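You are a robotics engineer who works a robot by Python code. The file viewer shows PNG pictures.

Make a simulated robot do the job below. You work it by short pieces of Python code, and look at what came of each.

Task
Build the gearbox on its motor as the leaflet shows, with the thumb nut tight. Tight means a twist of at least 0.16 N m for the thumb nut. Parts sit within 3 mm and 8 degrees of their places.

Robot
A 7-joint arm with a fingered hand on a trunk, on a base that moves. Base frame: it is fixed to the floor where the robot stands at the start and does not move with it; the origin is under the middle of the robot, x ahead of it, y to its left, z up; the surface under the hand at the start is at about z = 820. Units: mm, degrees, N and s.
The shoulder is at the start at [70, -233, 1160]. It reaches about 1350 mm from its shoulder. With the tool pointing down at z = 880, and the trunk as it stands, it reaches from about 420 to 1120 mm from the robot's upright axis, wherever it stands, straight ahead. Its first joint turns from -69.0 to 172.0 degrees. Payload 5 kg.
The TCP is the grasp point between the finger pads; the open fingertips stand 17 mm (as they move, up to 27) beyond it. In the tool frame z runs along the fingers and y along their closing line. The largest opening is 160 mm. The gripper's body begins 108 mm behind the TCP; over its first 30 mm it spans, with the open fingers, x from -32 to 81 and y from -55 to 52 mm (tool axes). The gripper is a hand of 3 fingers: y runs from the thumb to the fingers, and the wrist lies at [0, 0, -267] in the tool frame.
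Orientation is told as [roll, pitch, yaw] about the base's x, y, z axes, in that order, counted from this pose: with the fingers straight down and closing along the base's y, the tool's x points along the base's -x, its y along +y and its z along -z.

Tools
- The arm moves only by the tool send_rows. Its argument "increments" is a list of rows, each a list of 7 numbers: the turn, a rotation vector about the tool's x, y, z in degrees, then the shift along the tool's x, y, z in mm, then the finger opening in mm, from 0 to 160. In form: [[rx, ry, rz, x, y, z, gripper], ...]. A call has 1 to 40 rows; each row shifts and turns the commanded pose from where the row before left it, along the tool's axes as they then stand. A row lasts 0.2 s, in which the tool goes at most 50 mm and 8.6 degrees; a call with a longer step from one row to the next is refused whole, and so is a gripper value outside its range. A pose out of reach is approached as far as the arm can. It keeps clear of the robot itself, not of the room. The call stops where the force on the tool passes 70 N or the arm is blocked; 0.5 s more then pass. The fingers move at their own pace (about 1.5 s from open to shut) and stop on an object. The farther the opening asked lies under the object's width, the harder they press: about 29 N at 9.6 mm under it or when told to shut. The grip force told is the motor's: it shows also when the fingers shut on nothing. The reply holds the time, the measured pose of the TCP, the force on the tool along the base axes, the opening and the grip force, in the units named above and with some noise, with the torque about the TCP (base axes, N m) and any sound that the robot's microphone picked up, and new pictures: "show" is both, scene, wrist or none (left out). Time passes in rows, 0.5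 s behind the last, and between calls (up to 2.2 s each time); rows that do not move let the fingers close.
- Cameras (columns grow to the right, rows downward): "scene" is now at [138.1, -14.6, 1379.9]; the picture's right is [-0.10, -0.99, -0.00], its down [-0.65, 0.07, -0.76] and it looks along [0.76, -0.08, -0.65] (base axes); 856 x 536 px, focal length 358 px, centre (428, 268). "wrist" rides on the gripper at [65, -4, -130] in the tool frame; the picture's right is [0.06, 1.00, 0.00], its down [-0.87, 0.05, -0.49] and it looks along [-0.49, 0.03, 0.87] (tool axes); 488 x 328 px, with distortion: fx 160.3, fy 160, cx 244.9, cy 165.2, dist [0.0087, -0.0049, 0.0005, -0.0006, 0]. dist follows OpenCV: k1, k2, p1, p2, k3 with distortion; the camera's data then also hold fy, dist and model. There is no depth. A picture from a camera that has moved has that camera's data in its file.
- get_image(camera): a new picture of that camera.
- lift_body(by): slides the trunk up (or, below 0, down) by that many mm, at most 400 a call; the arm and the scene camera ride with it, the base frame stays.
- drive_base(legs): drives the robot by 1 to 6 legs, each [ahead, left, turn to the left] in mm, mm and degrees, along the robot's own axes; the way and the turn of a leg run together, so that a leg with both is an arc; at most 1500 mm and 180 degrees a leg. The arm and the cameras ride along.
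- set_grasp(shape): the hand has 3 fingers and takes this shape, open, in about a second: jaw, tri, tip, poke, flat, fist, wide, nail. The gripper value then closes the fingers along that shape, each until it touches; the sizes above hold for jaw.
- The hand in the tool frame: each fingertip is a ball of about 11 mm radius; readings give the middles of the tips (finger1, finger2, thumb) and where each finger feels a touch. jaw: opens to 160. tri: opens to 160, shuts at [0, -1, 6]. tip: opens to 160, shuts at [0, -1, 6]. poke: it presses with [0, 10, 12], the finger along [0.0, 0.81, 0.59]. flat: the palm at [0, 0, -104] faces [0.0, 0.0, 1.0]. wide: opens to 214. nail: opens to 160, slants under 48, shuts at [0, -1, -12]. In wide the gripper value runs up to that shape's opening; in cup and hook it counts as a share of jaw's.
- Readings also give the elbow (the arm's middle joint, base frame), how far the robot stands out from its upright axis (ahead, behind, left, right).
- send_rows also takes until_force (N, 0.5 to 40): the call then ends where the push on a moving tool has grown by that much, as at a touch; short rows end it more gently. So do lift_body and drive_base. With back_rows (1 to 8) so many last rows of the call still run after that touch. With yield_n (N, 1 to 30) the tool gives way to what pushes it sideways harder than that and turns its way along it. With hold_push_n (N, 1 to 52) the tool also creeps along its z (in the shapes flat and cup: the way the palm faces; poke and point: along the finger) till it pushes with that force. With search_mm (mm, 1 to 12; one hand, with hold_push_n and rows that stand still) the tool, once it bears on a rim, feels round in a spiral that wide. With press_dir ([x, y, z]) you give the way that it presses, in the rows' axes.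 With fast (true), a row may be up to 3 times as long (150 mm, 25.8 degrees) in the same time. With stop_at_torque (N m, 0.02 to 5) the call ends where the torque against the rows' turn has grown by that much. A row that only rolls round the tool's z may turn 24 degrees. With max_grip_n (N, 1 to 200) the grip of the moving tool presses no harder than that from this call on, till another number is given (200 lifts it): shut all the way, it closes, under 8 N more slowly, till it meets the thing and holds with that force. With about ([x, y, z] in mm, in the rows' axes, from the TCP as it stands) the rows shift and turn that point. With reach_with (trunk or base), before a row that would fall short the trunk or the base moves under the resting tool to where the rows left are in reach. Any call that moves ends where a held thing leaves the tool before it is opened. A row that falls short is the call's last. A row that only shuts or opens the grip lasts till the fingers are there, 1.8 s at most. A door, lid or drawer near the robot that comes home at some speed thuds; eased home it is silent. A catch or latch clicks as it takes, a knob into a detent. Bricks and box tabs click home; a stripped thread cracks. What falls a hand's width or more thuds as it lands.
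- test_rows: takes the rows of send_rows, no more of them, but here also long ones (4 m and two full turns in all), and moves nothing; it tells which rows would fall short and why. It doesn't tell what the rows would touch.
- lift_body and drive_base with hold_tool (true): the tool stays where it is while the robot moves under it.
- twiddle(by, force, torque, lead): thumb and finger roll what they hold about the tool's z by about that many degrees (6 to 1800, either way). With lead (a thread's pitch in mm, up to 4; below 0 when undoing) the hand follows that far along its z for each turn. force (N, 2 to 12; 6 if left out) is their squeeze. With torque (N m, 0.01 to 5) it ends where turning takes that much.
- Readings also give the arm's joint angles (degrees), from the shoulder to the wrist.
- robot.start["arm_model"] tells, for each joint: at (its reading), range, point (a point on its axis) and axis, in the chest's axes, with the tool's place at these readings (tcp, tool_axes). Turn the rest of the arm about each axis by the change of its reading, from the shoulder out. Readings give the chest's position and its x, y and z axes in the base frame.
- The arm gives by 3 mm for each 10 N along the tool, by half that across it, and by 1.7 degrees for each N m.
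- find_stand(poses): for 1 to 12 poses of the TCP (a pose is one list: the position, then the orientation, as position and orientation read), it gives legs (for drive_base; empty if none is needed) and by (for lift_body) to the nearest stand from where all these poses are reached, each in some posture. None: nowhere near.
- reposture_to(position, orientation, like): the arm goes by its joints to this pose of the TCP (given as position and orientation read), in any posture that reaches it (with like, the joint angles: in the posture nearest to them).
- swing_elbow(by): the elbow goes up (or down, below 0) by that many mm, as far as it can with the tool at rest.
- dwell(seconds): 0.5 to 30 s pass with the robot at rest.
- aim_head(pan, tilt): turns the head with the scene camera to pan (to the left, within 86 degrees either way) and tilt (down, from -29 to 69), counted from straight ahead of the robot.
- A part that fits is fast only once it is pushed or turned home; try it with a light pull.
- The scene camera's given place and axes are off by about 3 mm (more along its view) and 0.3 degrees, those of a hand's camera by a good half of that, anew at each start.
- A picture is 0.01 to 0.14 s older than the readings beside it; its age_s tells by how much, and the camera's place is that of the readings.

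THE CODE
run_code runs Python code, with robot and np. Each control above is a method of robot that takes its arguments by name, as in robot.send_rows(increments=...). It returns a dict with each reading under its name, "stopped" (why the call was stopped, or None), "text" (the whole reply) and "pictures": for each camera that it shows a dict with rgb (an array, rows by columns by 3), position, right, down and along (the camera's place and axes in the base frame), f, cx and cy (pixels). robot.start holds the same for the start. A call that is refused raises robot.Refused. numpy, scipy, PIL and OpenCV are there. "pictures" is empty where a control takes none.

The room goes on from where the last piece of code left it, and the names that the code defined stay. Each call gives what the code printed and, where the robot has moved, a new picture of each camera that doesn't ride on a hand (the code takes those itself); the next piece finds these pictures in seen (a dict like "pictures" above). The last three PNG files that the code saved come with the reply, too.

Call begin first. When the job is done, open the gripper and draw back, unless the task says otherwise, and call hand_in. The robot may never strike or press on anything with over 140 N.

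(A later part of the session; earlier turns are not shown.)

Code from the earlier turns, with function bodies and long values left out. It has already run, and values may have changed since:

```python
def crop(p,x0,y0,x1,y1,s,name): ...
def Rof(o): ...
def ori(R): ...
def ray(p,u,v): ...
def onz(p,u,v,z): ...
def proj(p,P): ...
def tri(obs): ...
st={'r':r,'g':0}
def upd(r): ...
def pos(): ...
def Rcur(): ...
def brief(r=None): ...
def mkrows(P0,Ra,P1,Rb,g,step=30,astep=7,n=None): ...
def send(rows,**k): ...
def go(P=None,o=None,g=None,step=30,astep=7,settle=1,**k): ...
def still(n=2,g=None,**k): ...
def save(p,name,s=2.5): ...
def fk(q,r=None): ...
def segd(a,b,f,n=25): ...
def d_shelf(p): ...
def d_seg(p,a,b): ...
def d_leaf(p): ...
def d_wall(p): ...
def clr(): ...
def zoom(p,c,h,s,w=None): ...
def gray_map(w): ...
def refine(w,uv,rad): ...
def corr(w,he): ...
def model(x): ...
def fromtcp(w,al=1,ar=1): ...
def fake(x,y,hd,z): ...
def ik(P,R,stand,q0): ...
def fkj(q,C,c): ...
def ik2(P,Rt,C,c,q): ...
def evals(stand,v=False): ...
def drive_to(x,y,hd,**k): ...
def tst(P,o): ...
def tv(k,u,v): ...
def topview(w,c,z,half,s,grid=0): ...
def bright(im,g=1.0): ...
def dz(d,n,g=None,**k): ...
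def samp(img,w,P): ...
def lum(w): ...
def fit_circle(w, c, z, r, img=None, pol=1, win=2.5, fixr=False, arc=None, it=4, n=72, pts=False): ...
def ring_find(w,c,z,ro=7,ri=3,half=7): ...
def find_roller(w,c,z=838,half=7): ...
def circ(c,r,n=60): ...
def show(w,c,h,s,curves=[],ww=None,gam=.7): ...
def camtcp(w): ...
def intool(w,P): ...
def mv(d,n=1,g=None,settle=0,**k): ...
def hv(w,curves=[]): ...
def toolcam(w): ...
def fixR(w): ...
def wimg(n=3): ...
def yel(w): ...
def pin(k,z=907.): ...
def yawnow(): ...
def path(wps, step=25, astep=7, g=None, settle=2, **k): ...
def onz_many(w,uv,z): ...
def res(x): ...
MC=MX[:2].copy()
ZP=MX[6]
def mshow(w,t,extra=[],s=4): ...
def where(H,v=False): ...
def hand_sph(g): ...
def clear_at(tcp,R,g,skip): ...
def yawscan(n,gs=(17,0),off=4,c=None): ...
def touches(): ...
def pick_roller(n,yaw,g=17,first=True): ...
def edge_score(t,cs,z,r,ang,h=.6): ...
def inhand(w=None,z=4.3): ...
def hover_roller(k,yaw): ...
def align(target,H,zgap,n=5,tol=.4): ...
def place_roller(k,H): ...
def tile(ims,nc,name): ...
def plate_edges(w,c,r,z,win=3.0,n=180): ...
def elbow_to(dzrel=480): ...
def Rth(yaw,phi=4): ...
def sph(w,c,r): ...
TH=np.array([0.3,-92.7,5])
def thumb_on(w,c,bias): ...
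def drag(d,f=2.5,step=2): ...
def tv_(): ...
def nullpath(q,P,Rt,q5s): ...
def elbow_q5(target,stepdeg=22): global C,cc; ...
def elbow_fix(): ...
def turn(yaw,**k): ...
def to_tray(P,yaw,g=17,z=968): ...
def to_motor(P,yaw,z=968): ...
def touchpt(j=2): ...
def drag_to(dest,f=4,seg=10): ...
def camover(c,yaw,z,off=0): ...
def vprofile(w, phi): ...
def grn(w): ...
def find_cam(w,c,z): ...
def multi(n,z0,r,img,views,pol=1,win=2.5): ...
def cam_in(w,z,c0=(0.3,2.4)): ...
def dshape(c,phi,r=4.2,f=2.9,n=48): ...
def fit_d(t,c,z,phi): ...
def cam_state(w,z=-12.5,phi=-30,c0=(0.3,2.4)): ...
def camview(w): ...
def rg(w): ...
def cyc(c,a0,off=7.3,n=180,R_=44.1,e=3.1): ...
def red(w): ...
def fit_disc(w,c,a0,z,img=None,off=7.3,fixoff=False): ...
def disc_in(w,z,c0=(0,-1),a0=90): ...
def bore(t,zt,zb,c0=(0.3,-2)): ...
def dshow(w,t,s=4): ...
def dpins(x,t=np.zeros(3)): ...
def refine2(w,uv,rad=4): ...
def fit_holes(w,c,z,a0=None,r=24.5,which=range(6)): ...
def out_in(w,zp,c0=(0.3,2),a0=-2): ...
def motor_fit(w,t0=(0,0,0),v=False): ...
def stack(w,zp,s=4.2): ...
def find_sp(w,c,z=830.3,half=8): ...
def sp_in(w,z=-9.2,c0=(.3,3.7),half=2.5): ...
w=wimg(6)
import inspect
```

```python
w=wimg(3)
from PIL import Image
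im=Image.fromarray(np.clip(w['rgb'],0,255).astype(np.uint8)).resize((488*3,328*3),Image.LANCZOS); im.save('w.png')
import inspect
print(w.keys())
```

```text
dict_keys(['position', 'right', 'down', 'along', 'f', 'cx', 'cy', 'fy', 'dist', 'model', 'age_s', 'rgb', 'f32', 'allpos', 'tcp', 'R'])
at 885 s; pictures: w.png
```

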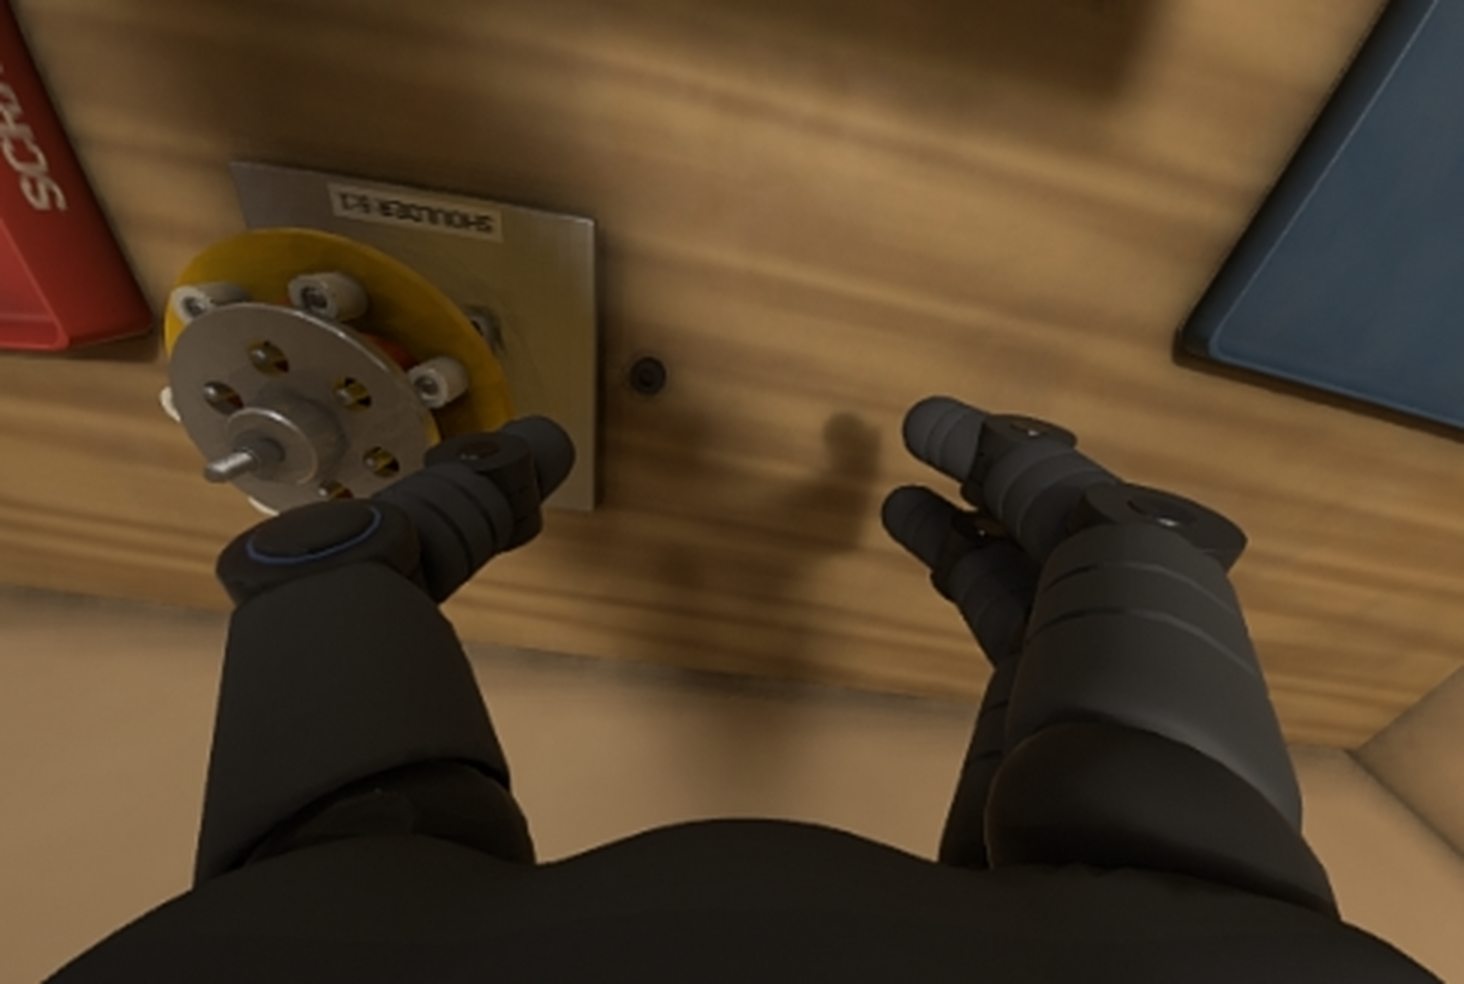

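```python
try:
    t=motor_fit(w,v=True); print(t)
except Exception as e: print('err',e)
print(onz(w,np.array([647/3,376/3]),828) if True else '')
try:
    print(find_sp(w,np.array([708,-359]),z=828,half=10))
except Exception as e: print('err',e)
for px in [(230,161),(595,218),(595,510)]:
    print(onz(w,np.array(px)/3-0.33,826))
tv=topview(w,np.array([712,-370]),826,70,6,grid=10)
print(type(tv))
Image.fromarray(np.asarray(tv).astype(np.uint8)).save('tv.png') if not hasattr(tv,'save') else tv.save('tv.png')
```

```text
motor_fit [-2.43  1.67  0.02] 62 res 0.22
[-2.43  1.67  0.02]
Traceback (most recent call last):
  File "code100", line 4, in <module>
    print(onz(w,np.array([647/3,376/3]),828) if True else '')
          ~~~^^^^^^^^^^^^^^^^^^^^^^^^^^^^^^^
TypeError: onz() missing 1 required positional argument: 'z'
at 885 s; pictures: none, as the robot has not moved
```

```python
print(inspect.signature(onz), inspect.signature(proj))
print(onz(w,647/3-.33,376/3-.33,828))
try:
    print(find_sp(w,np.array([708,-359]),z=828,half=10))
except Exception as e: print('err',e)
for px in [(230,161),(595,218),(595,510)]:
    print(onz(w,px[0]/3-.33,px[1]/3-.33,826))
tv=topview(w,np.array([712,-370]),826,70,6,grid=10)
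print(type(tv))
Image.fromarray(np.asarray(tv).astype(np.uint8)).save('tv.png') if not hasattr(tv,'save') else tv.save('tv.png')
```

```text
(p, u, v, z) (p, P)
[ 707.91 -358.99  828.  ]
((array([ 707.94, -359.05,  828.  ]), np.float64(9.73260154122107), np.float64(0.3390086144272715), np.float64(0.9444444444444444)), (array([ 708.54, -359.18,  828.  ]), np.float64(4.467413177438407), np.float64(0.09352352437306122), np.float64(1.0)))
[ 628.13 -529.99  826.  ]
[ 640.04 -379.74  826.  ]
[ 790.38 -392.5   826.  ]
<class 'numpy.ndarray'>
at 885 s; pictures: tv.png
```

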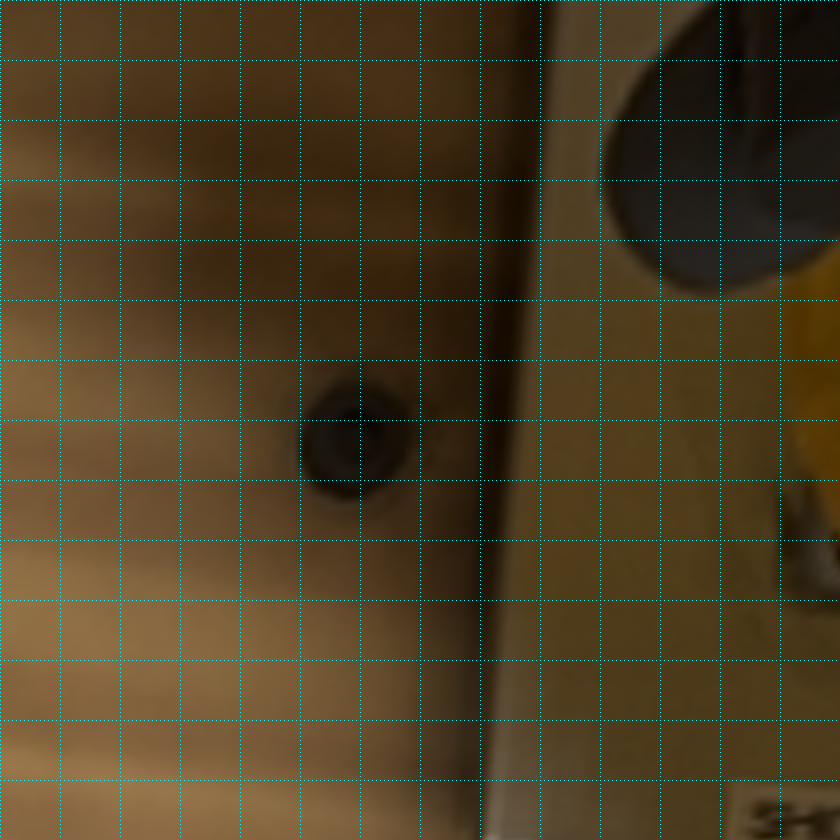

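```python
SP=np.array([708.3,-359.1])
path([([708,-262,935],0)],g=100,settle=1)
still(4,g=160)
R=Rth(0,4); P=np.r_[SP+[0,3],872]-R@TH; print(P)
go(P,R,g=160,step=10,settle=3,until_force=5); brief(); clr()
w=wimg(4)
o,i=find_sp(w,SP,z=828,half=6); print(o,i)
print('ball',camtcp(w)+w['R']@TH)
tile([show(w,np.r_[SP,828],70,5,[circ(o[0],9,30)],ww=100)],1,'a.png')
```

```text
[ 708.6  -263.97  883.45]
positi=[706.6, -262.6, 882.7] | orient=[4.1, 0.2, 0.4] | contac=[0.0, 0.0, 0.0] | mean f=[-0.25, -0.19, -0.35] | torque=[0.01, 0.0, 0.02] | openin=160.1 | grippe=0.1 | finger=[[14.7, 90.5, 5.5], [-13.9, 90.9, 5.8], [-0.1, -91.8, 5.4]] | elbow=[316.6, -441.4, 1372.7] ['stops so far: 1']
clear(axis) shelf 180/184 leaf 207/191 wall 519/519 q [33.9, 118.8, -60.7, 87.7, -64.7, 27.2, 43.4]
(array([ 709.16, -358.36,  828.  ]), np.float64(9.04501960169115), np.float64(0.29144063069958914), np.float64(0.9722222222222222)) (array([ 708.96, -358.4 ,  828.  ]), np.float64(4.165959161980954), np.float64(0.19131973935155178), np.float64(1.0))
ball [ 707.44 -355.55  872.31]
at 890 s; pictures: scene, a.png
```

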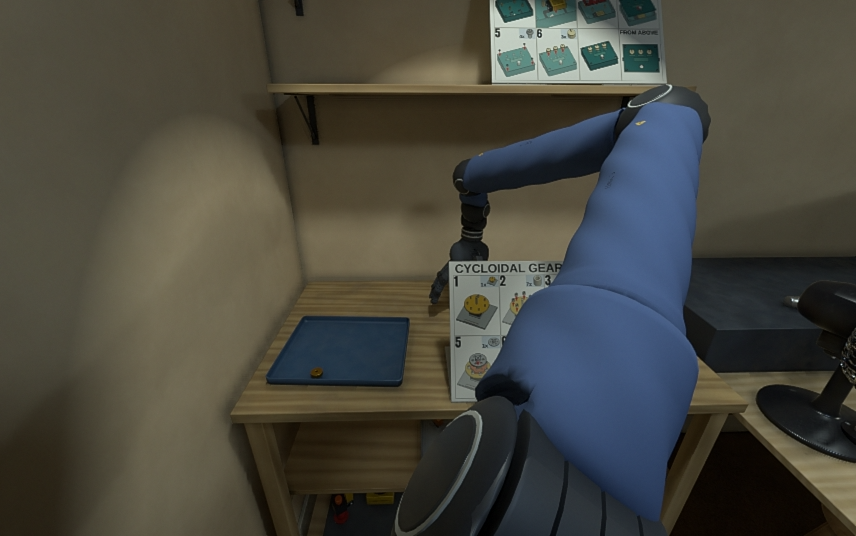

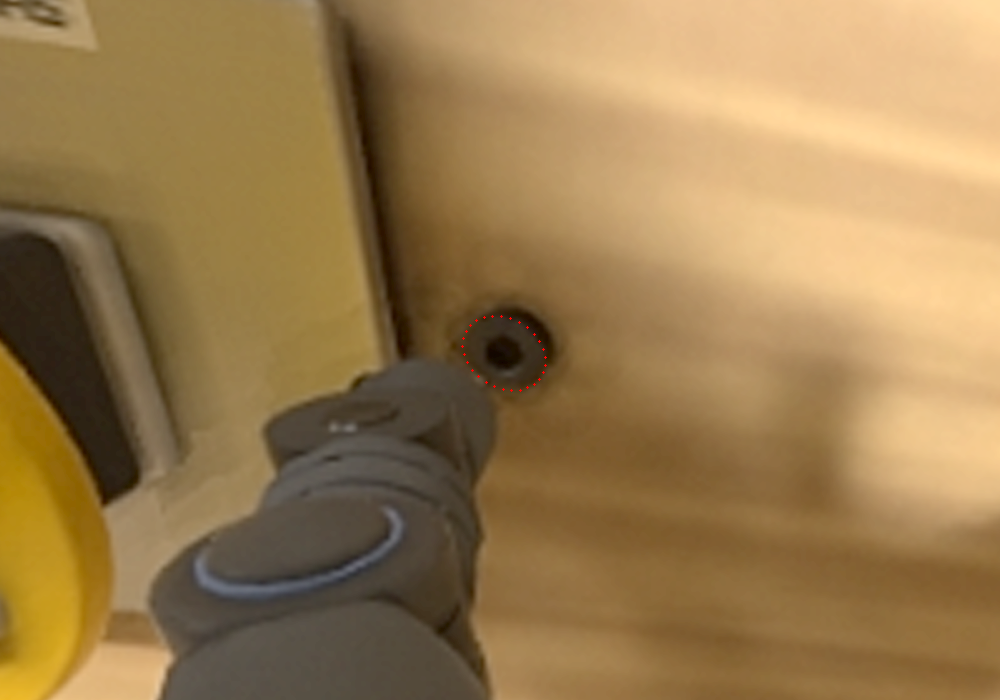

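```python
SP=np.array([709.1,-358.4])
tp=camtcp(w)+w['R']@TH; d=np.r_[SP,848]-tp
mv([d[0],d[1],0],3); mv([0,0,d[2]],6,settle=2,until_force=4); brief()
w=wimg(3); tp=camtcp(w)+w['R']@TH; print('ball',tp)
mv([SP[0]-tp[0],SP[1]-tp[1],0],1,settle=2)
r=mv([0,0,-13],16,until_force=2); print(r['stopped']); still(2); brief(); print('ball centre',pos()+Rcur()@TH)
w=wimg(3)
tile([show(w,np.r_[SP,828],50,7,[circ(np.r_[SP,828],9,30)],ww=70)],1,'a.png')
```

```text
positi=[709.1, -266.8, 858.8] | orient=[4.1, 0.2, 0.4] | contac=[0.1, 0.9, 0.3] | mean f=[0.06, 0.05, -0.07] | torque=[0.04, -0.02, -0.02] | openin=160.1 | grippe=0.0 | finger=[[14.7, 90.5, 5.5], [-13.9, 90.9, 5.8], [-0.1, -91.8, 5.4]] | elbow=[316.6, -443.8, 1364.0] ['stops so far: 1']
ball [ 709.45 -358.73  848.27]
stopped in row 16: the force on the tool changed by as much as was asked; the commanded pose now lies on the row's line, as far along as the tool got
positi=[709.1, -267.0, 849.3] | orient=[4.0, 0.2, 0.3] | contac=[0.6, 0.3, 1.0] | mean f=[0.29, 0.44, 1.21] | torque=[-0.07, -0.01, 0.01] | openin=159.5 | grippe=0.0 | finger=[[14.7, 90.5, 5.5], [-13.9, 90.9, 5.8], [-0.1, -92.1, 5.0]] | elbow=[321.1, -444.8, 1359.6] ['touch: [-, -, [2.0, -94.3, 14.5]]', 'stops so far: 1']
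ball centre [ 709.24 -359.13  837.85]
at 898 s; pictures: scene, a.png
```

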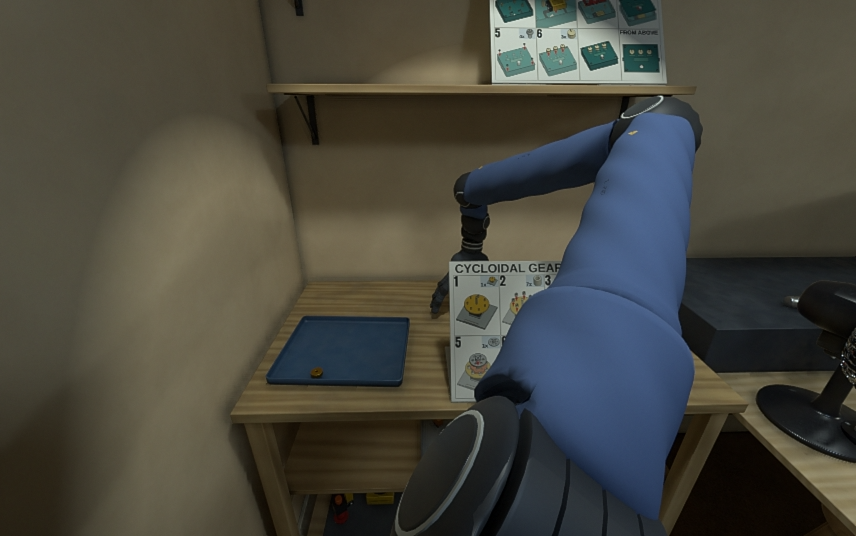

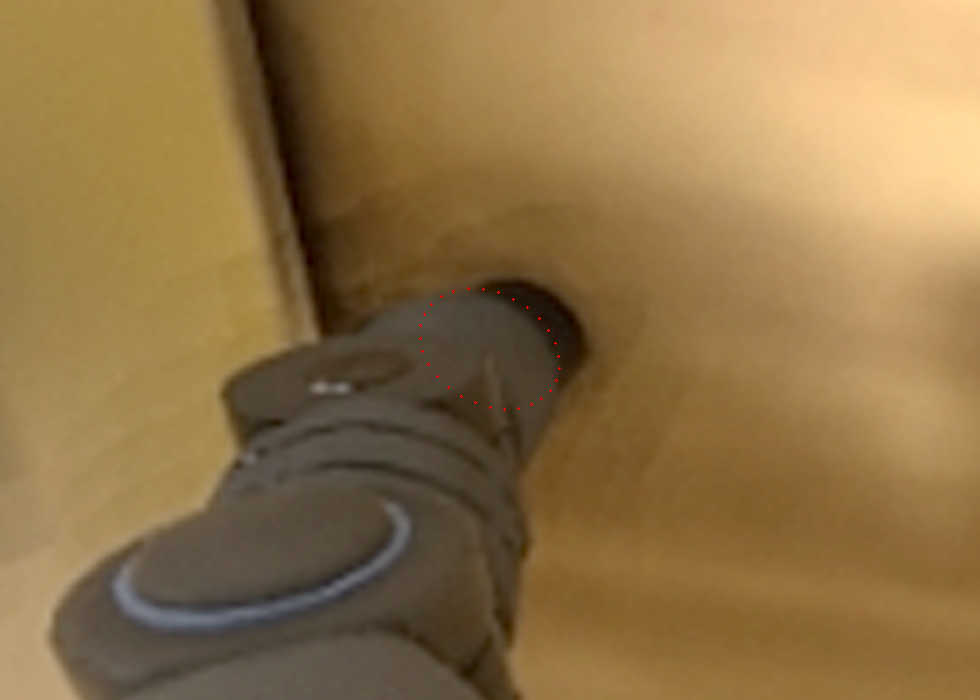

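```python
ims=[]; still(3,hold_push_n=3)
for k in range(3):
    r=mv([0,12,0],8,settle=1,hold_push_n=3); tq=touchpt(); print(pos()+Rcur()@TH,r['contact_force'],tq)
    w=wimg(1); tp=pos()+Rcur()@TH; ims.append(show(w,np.r_[tp[:2],828],35,5,[],ww=45))
    if tq is None or np.linalg.norm(tq[:2]-TH[:2])>5: print('slipping'); break
tp=pos()+Rcur()@TH
mv([0,0,10],5); mv([0,0,25],4,settle=2)
w=wimg(4); o,i=find_sp(w,tp,z=828,half=10); print(o,i); brief()
tile(ims+[show(w,o[0],35,5,[circ(o[0],9,30)],ww=45)],2,'a.png')
```

```text
[ 708.76 -347.48  837.93] [0.4, -0.1, 2.9] [  1.  -91.9  14. ]
[ 707.96 -334.58  837.23] [0.0, -0.1, 3.1] [  0.8 -93.5  14.3]
[ 708.32 -322.2   838.19] [0.3, 0.1, 2.6] [  0.8 -91.9  15.5]
(array([ 707.59, -321.24,  828.  ]), np.float64(8.929615057524071), np.float64(0.19428207921590612), np.float64(0.9861111111111112)) (array([ 707.4 , -320.56,  828.  ]), np.float64(4.102927525555606), np.float64(0.19905935128290064), np.float64(1.0))
positi=[708.8, -231.1, 881.9] | orient=[4.0, 0.3, 0.4] | contac=[-0.1, -0.6, -0.3] | mean f=[0.19, -0.75, -0.12] | torque=[-0.02, 0.02, -0.02] | openin=159.7 | grippe=0.1 | finger=[[14.7, 90.5, 5.5], [-13.9, 90.9, 5.8], [-0.1, -92.1, 5.0]] | elbow=[325.4, -432.2, 1362.8] ['stops so far: 1']
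at 907 s; pictures: scene, a.png
```

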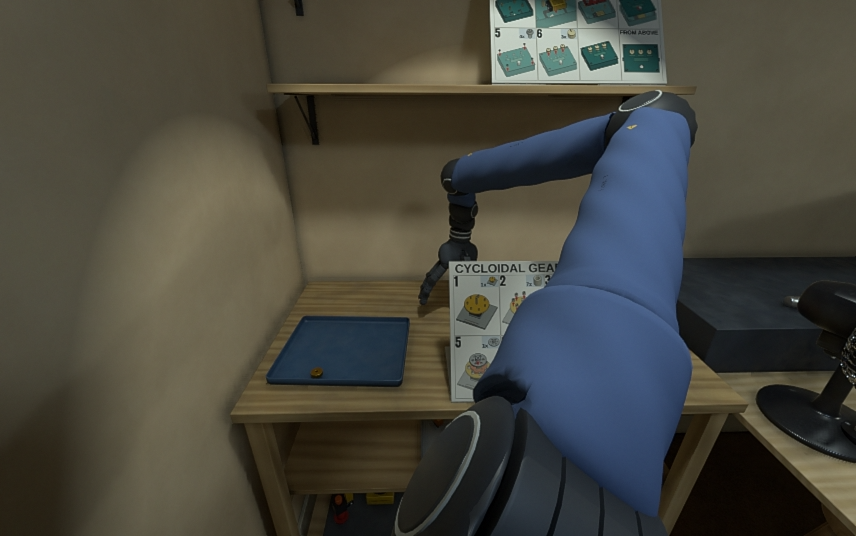

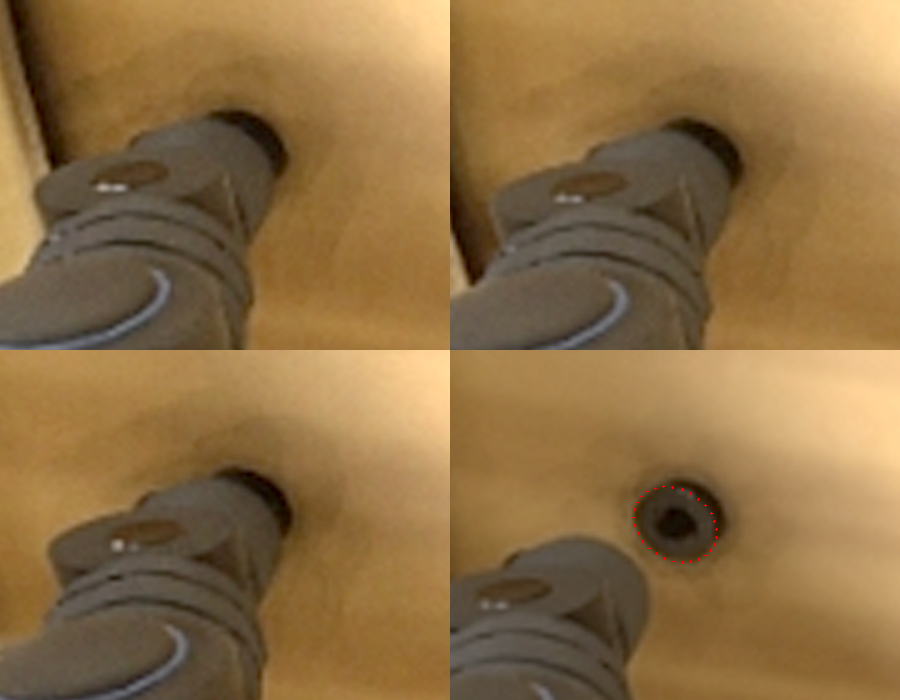

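```python
SP=np.array([707.5,-321.0])
go([700,-240,930],[0,0,0],step=15,settle=1)
upd(robot.set_grasp(shape='nail')); still(8,g=24); brief()
path([([700,-270,950],-45),([705,-321,962],-90)],step=15); clr(); brief()
path([([708.8,-459,966],-90)],step=15,settle=3,until_force=5); clr(); brief()
H=np.array([.3,1.3,-1.2])
w,t,cur=where(H,v=True); print(cur, cur[:2]-MC, cur[2]-ZP)
w['t']=t
tile([mshow(w,t,s=5)],1,'a.png')
```

```text
positi=[698.7, -240.4, 929.7] | orient=[0.0, -0.3, 0.0] | contac=[0.1, -0.6, 0.4] | mean f=[0.02, 0.03, -0.02] | torque=[0.02, -0.04, 0.01] | openin=24.5 | grippe=0.0 | finger=[[14.6, 23.1, -11.9], [-15.3, 23.3, -11.5], [-0.5, -24.0, -14.8]] | elbow=[311.3, -429.5, 1396.4] ['stops so far: 1']
clear(axis) shelf 109/109 leaf 268/204 wall 548/548 q [31.6, 123.8, -57.4, 84.8, -71.5, 29.9, 127.4]
positi=[704.4, -320.6, 962.4] | orient=[0.0, 0.3, -90.4] | contac=[0.3, 0.5, -0.9] | mean f=[0.58, -0.18, 0.36] | torque=[0.01, -0.03, -0.02] | openin=24.5 | grippe=0.0 | finger=[[14.6, 23.1, -11.9], [-15.3, 23.3, -11.5], [-0.5, -24.0, -14.8]] | elbow=[285.8, -443.1, 1414.5] ['stops so far: 1']
clear(axis) shelf 104/107 leaf 274/228 wall 668/668 q [32.4, 125.9, -68.6, 75.2, -68.1, 35.8, 114.6]
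positi=[710.6, -458.3, 966.7] | orient=[-0.2, -0.3, -89.8] | contac=[-0.1, 0.2, 0.7] | mean f=[0.05, -0.18, -0.01] | torque=[0.02, 0.0, -0.02] | openin=24.5 | grippe=0.0 | finger=[[14.6, 23.1, -11.9], [-15.3, 23.3, -11.5], [-0.5, -24.0, -14.8]] | elbow=[269.3, -456.8, 1421.2] ['stops so far: 1']
motor_fit [-2.1   0.03  0.06] 90 res 0.19
[ 713.13 -459.34  968.47] [ 3.   -0.48] 73.83025146987097
at 924 s; pictures: scene, a.png
```

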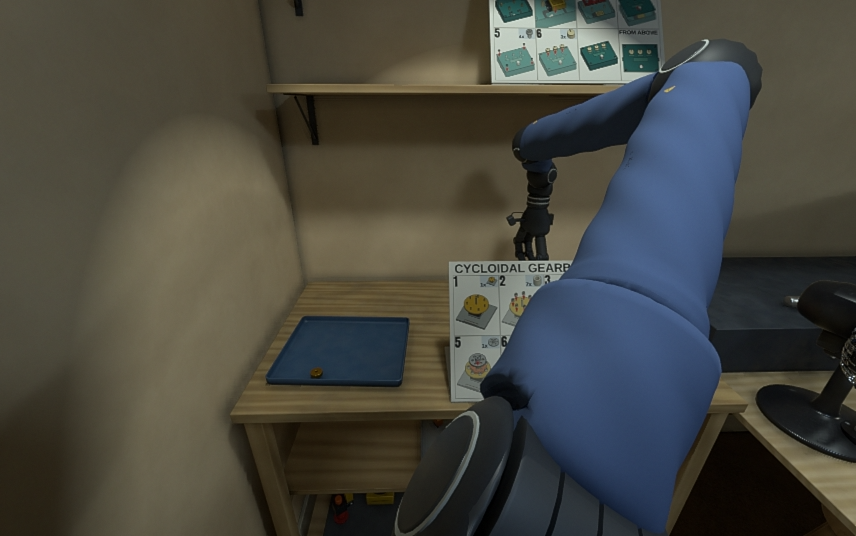

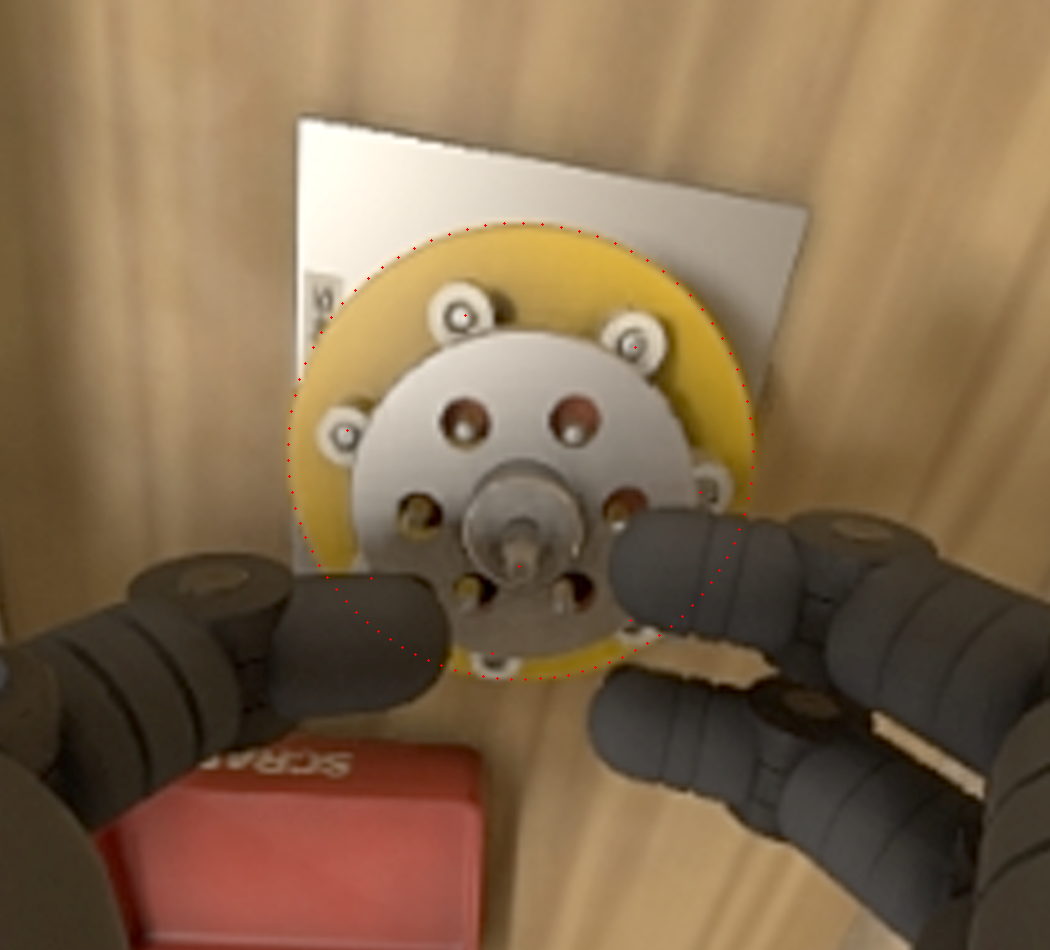

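```python
w,t,d=align(np.r_[MC,ZP+53.3],H,4)
print('t',t,'pos',pos(),'camtcp',camtcp(w),st['r']['orientation'])
PA_=pos()+d; print('TCP for stud',PA_)
w=wimg(4); t=motor_fit(w,v=True)
tile([show(w,np.r_[MC,ZP+45]+t,40,10,[circ(np.r_[MC,ZP+53.3]+t,3,16),circ(np.r_[MC,ZP+43.7]+t,4,16),circ(np.r_[MC,ZP+34.5]+t,12.5,40)],ww=55)],1,'a.png')
```

```text
err [ -2.99   0.49 -16.52]
  err [-0.17 -0.39  1.12]
  err [ 0.76 -0.03 -0.1 ]
  err [-0.77 -0.56  0.08]
  err [ 0.26 -0.04 -0.31]
t [-1.72 -0.21 -0.01] pos [ 706.9 -457.6  950.8] camtcp [ 706.84 -459.34  951.04] [-0.2, -0.3, -89.8]
TCP for stud [ 707.16 -457.64  950.49]
motor_fit [-1.71 -0.22 -0.01] 97 res 0.19
at 928 s; pictures: scene, a.png
```

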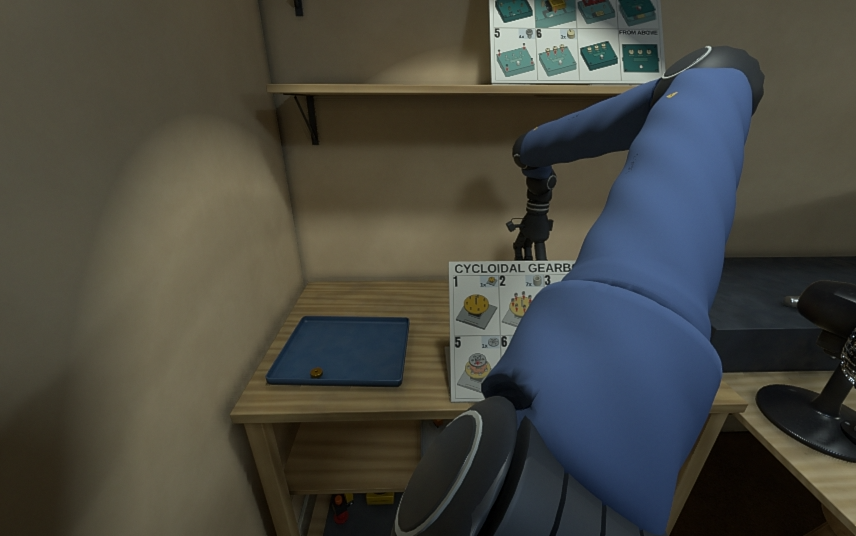

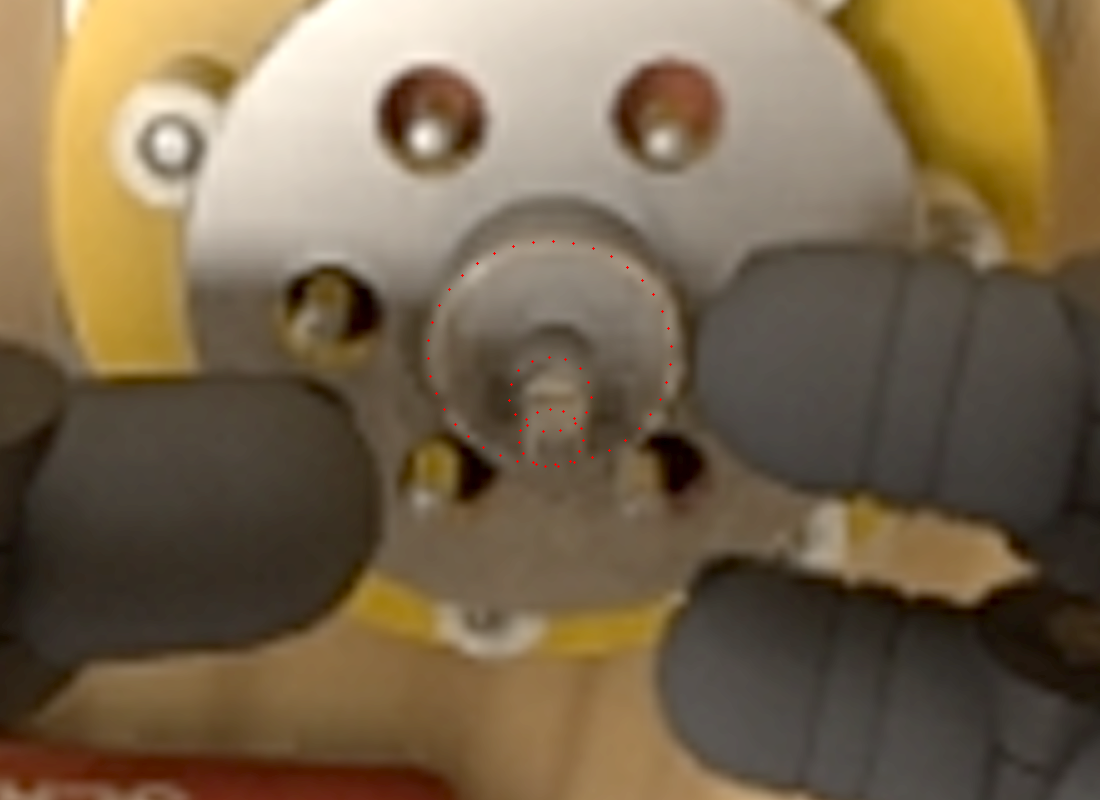

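```python
mv([0,0,10],2)
path([([706.2,-321,960],-90)],step=20,settle=0)
path([([706.2,-320,850],-90)],step=15,settle=3,until_force=5); brief(); clr()
w=wimg(4); o,i=find_sp(w,SP,z=828,half=6); print(o,i)
print(intool(w,o[0]),intool(w,i[0]))
tile([show(w,o[0],50,7,[circ(o[0],9,30),circ(np.r_[o[0][:2],820],9,30)],ww=70)],1,'a.png')
```

```text
positi=[705.5, -318.2, 850.4] | orient=[-0.1, 0.1, -89.9] | contac=[0.2, 0.1, 0.0] | mean f=[0.1, -0.19, 0.07] | torque=[0.0, 0.01, -0.02] | openin=24.5 | grippe=0.0 | finger=[[14.6, 23.1, -11.9], [-15.3, 23.3, -11.5], [-0.5, -24.0, -14.8]] | elbow=[313.9, -447.5, 1364.1] ['stops so far: 1']
clear(axis) shelf 204/215 leaf 186/193 wall 552/552 q [35.3, 118.6, -66.2, 86.2, -64.1, 24.6, 130.5]
(array([ 707.7 , -320.94,  828.  ]), np.float64(8.921111466373983), np.float64(0.21651950846750623), np.float64(1.0)) (array([ 707.87, -321.1 ,  828.  ]), np.float64(4.107704611187061), np.float64(0.20167898303911413), np.float64(0.9444444444444444))
[-1.    2.12 22.49] [-1.15  2.29 22.49]
at 935 s; pictures: scene, a.png
```

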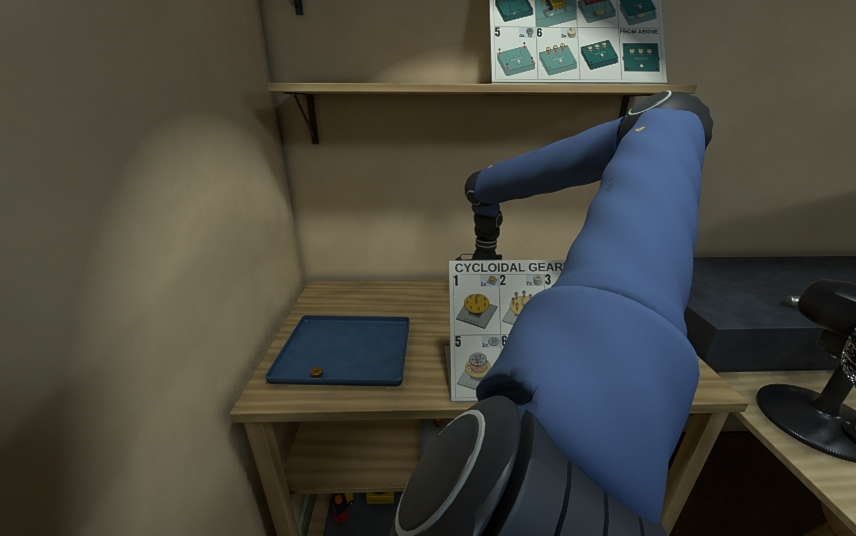

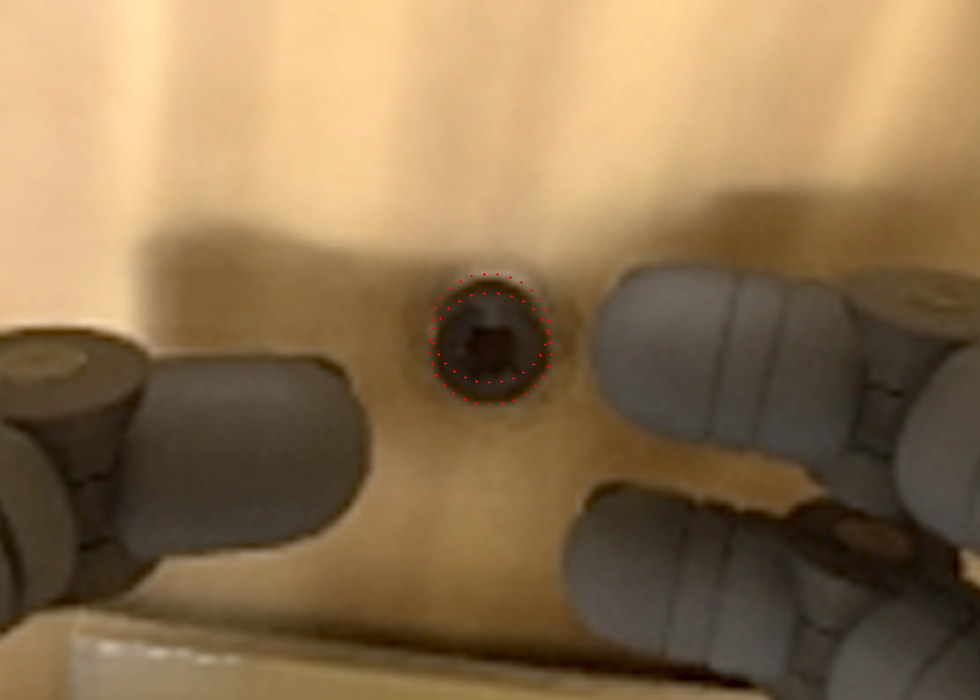

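```python
e=np.array([-1.05-0,2.2-1.3,0]); mv(Rcur()@e+[0,0,-22],5,settle=2); brief()
w=wimg(3); o,i=find_sp(w,SP,z=828,half=4); print(intool(w,o[0]),intool(w,i[0]))
r=mv([0,0,-12],12,until_force=3); print(r['stopped']); brief()
still(5,hold_push_n=3); brief()
w=wimg(3); o,i=find_sp(w,SP,z=828,half=4); print(intool(w,o[0]),intool(w,i[0]))
tile([show(w,o[0],50,7,[circ(o[0],9,30),circ(np.r_[o[0][:2],820],9,30)],ww=70)],1,'a.png')
```

```text
positi=[708.6, -320.2, 828.3] | orient=[-0.1, 0.1, -89.9] | contac=[-0.2, 0.5, 0.5] | mean f=[0.15, -0.29, -0.16] | torque=[0.01, 0.01, 0.0] | openin=24.5 | grippe=0.1 | finger=[[14.6, 23.1, -11.9], [-15.3, 23.3, -11.5], [-0.5, -24.0, -14.8]] | elbow=[316.7, -452.0, 1352.6] ['stops so far: 1']
[-0.61  1.62  0.72] [-0.65  2.06  0.72]
stopped in row 12: the force on the tool changed by as much as was asked; the commanded pose now lies on the row's line, as far along as the tool got
positi=[706.7, -319.7, 818.2] | orient=[-0.1, 0.1, -89.9] | contac=[0.0, 0.3, 1.9] | torque=[0.0, -0.01, -0.02] | openin=24.2 | grippe=0.1 | finger=[[15.1, 23.5, -11.2], [-14.4, 22.4, -10.7], [-0.5, -24.0, -14.8]] | elbow=[318.7, -446.9, 1348.2] | stoppe=stopped in row 12: the force on the tool changed by as much as was asked; the commanded pose now lies on the row's line, as far along as the tool got ['touch: [[12.9, 18.6, -1.0], [-17.1, 18.1, -1.6], -]', 'stops so far: 1', "stopped in row 12: the force on the tool changed by as much as was asked; the commanded pose now lies on the row's line, as far along as the tool got"]
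positi=[706.8, -319.6, 817.8] | orient=[-0.1, 0.1, -89.9] | contac=[0.0, -0.7, 2.4] | mean f=[0.28, 0.02, 2.77] | torque=[-0.04, -0.05, -0.02] | openin=24.2 | grippe=0.0 | finger=[[15.8, 22.1, -12.1], [-15.3, 22.0, -11.6], [-0.5, -24.0, -14.8]] | elbow=[315.5, -447.4, 1347.7] ['touch: [-, [-16.7, 18.0, -1.4], -]', 'stops so far: 1']
[-0.06  0.87 -9.42] [-0.1   0.4  -9.42]
at 941 s; pictures: scene, a.png
```

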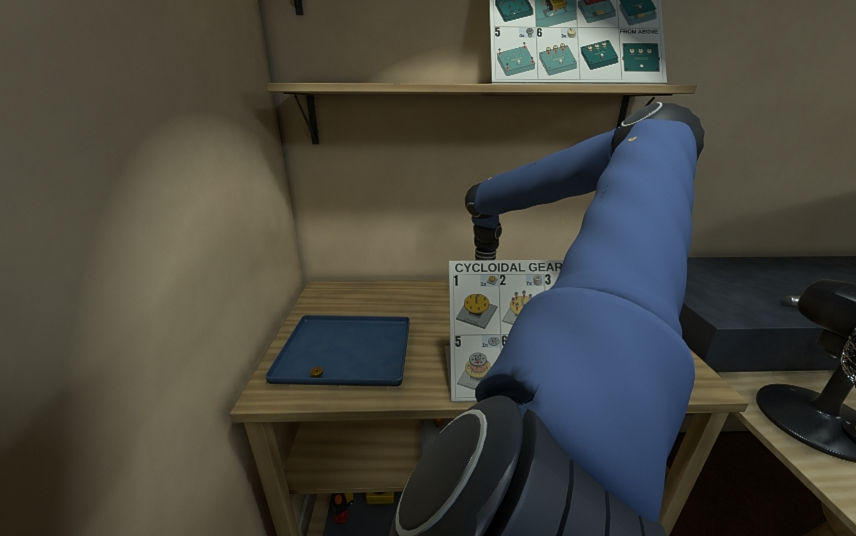

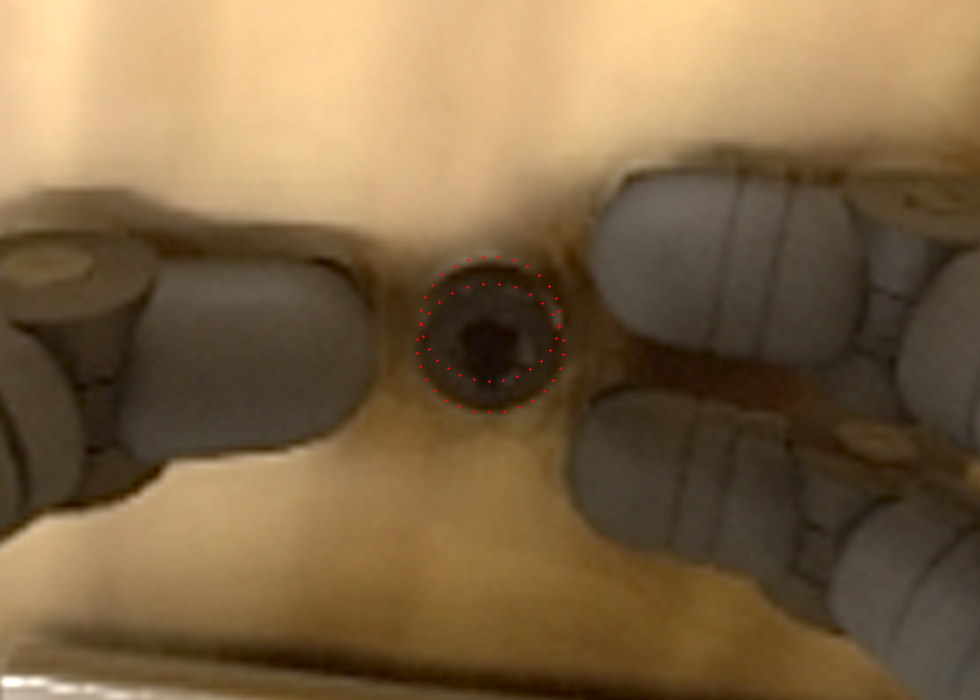

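```python
def tl(): 
    r=st['r']; l=[x for x in r['text'].split('\n') if x.startswith('touch')]
    print('t %.1f'%r['time_s'],'z',r['position'][2],'F',r['contact_force'],'op',r['opening'],'gf',r['gripper_force'],r['fingertips'],l)
r=still(1,g=0,max_grip_n=2,hold_push_n=3); tl()
r=still(4,g=0,hold_push_n=3); tl()
ims=[]
w=wimg(2); o,i,im=sp_in(w,c0=(.3,1.3)); ims.append(im)
mv([0,0,4],2,settle=0); tl()
for k in range(5):
    upd(robot.dwell(seconds=2)); tl(); w=wimg(2); o,i,im=sp_in(w,c0=(.3,1.3)); ims.append(im)
tile(ims,3,'a.png')
```

```text
t 943.0 z 818.8 F [-1.7, -0.1, 3.0] op 5.6 gf 1.7 [[15.1, 11.3, -11.7], [-15.0, 11.7, -12.8], [0.0, -16.5, -14.5]] ['touch: [[11.2, 8.4, -6.3], [-11.4, 6.8, -5.4], [-1.8, -7.1, -10.3]]']
t 944.0 z 818.7 F [-1.1, 0.1, 2.0] op 5.5 gf 2.5 [[15.2, 10.0, -12.4], [-15.0, 11.7, -12.8], [0.0, -16.5, -14.5]] ['touch: [[11.4, 7.9, -6.0], [-11.4, 7.2, -6.5], [-1.8, -8.1, -9.7]]']
spacer (array([-0.18,  1.53, -9.2 ]), np.float64(8.81724381240334), np.float64(0.23189879174345762), np.float64(0.7916666666666666)) (array([ 0.42,  0.33, -9.2 ]), np.float64(6.185853608847614), np.float64(0.2666044770959495))
t 944.6 z 819.7 F [1.0, 0.3, -0.2] op 5.0 gf 2.4 [[14.9, 10.7, -12.2], [-15.0, 11.7, -12.8], [0.0, -16.5, -14.5]] ['touch: [[6.9, 6.4, -9.2], [-8.0, 5.8, -8.8], [-1.9, -7.6, -8.9]]']
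t 946.6 z 819.6 F [-0.3, -0.7, -0.1] op 5.0 gf 2.8 [[14.9, 10.7, -12.2], [-15.0, 11.7, -12.8], [0.0, -16.5, -14.5]] ['touch: [[6.6, 5.8, -8.6], [-8.6, 6.0, -10.1], [-2.0, -7.3, -9.2]]']
spacer (array([ 0.17,  1.62, -9.2 ]), np.float64(8.81643740967363), np.float64(0.20827730961691948), np.float64(0.7916666666666666)) (array([ 0.9,  1.6, -9.2]), np.float64(5.08454844997607), np.float64(0.2279404235430338))
t 948.6 z 819.6 F [0.2, 0.1, 0.3] op 5.0 gf 2.2 [[14.9, 10.7, -12.2], [-15.0, 11.7, -12.8], [0.0, -16.5, -14.5]] ['touch: [[7.2, 6.3, -9.3], [-8.7, 6.9, -8.8], [-1.7, -7.9, -8.7]]']
spacer (array([ 0.15,  1.57, -9.2 ]), np.float64(8.773929184924018), np.float64(0.23312056836201478), np.float64(0.8194444444444444)) (array([ 1.29,  2.47, -9.2 ]), np.float64(4.429766525774387), np.float64(0.2304492794190267))
t 950.6 z 819.6 F [0.0, 0.4, 0.6] op 5.0 gf 1.8 [[14.9, 10.7, -12.2], [-15.0, 11.7, -12.8], [0.0, -16.5, -14.5]] ['touch: [[7.8, 6.3, -9.7], [-9.3, 5.4, -8.5], [-1.7, -6.8, -9.1]]']
spacer (array([ 0.24,  1.59, -9.2 ]), np.float64(8.74958630999663), np.float64(0.18914865891801647), np.float64(0.8194444444444444)) (array([ 0.98,  1.59, -9.2 ]), np.float64(5.133640033564421), np.float64(0.19452647138133994))
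t 952.6 z 819.6 F [-0.4, 0.0, -0.2] op 5.0 gf 2.0 [[14.9, 10.7, -12.2], [-15.0, 11.7, -12.8], [0.0, -16.5, -14.5]] ['touch: [[6.5, 6.2, -8.8], [-9.0, 5.4, -9.4], [-2.6, -7.5, -9.1]]']
spacer (array([ 0.29,  1.58, -9.2 ]), np.float64(8.818360151853984), np.float64(0.21332236701820317), np.float64(0.8055555555555556)) (array([ 1.16,  2.58, -9.2 ]), np.float64(4.392530286340129), np.float64(0.31914220105909585))
t 954.6 z 819.6 F [-0.7, 0.5, -0.4] op 5.0 gf 2.2 [[14.9, 10.7, -12.2], [-15.0, 11.7, -12.8], [0.0, -16.5, -14.5]] ['touch: [[8.0, 5.6, -9.8], [-8.7, 6.6, -9.5], [-2.0, -7.2, -8.7]]']
spacer (array([ 0.24,  1.58, -9.2 ]), np.float64(8.826609863166006), np.float64(0.20833237517991154), np.float64(0.8055555555555556)) (array([ 1.3 ,  2.48, -9.2 ]), np.float64(4.381537603685583), np.float64(0.24719438298577634))
at 955 s; pictures: scene, a.png
```

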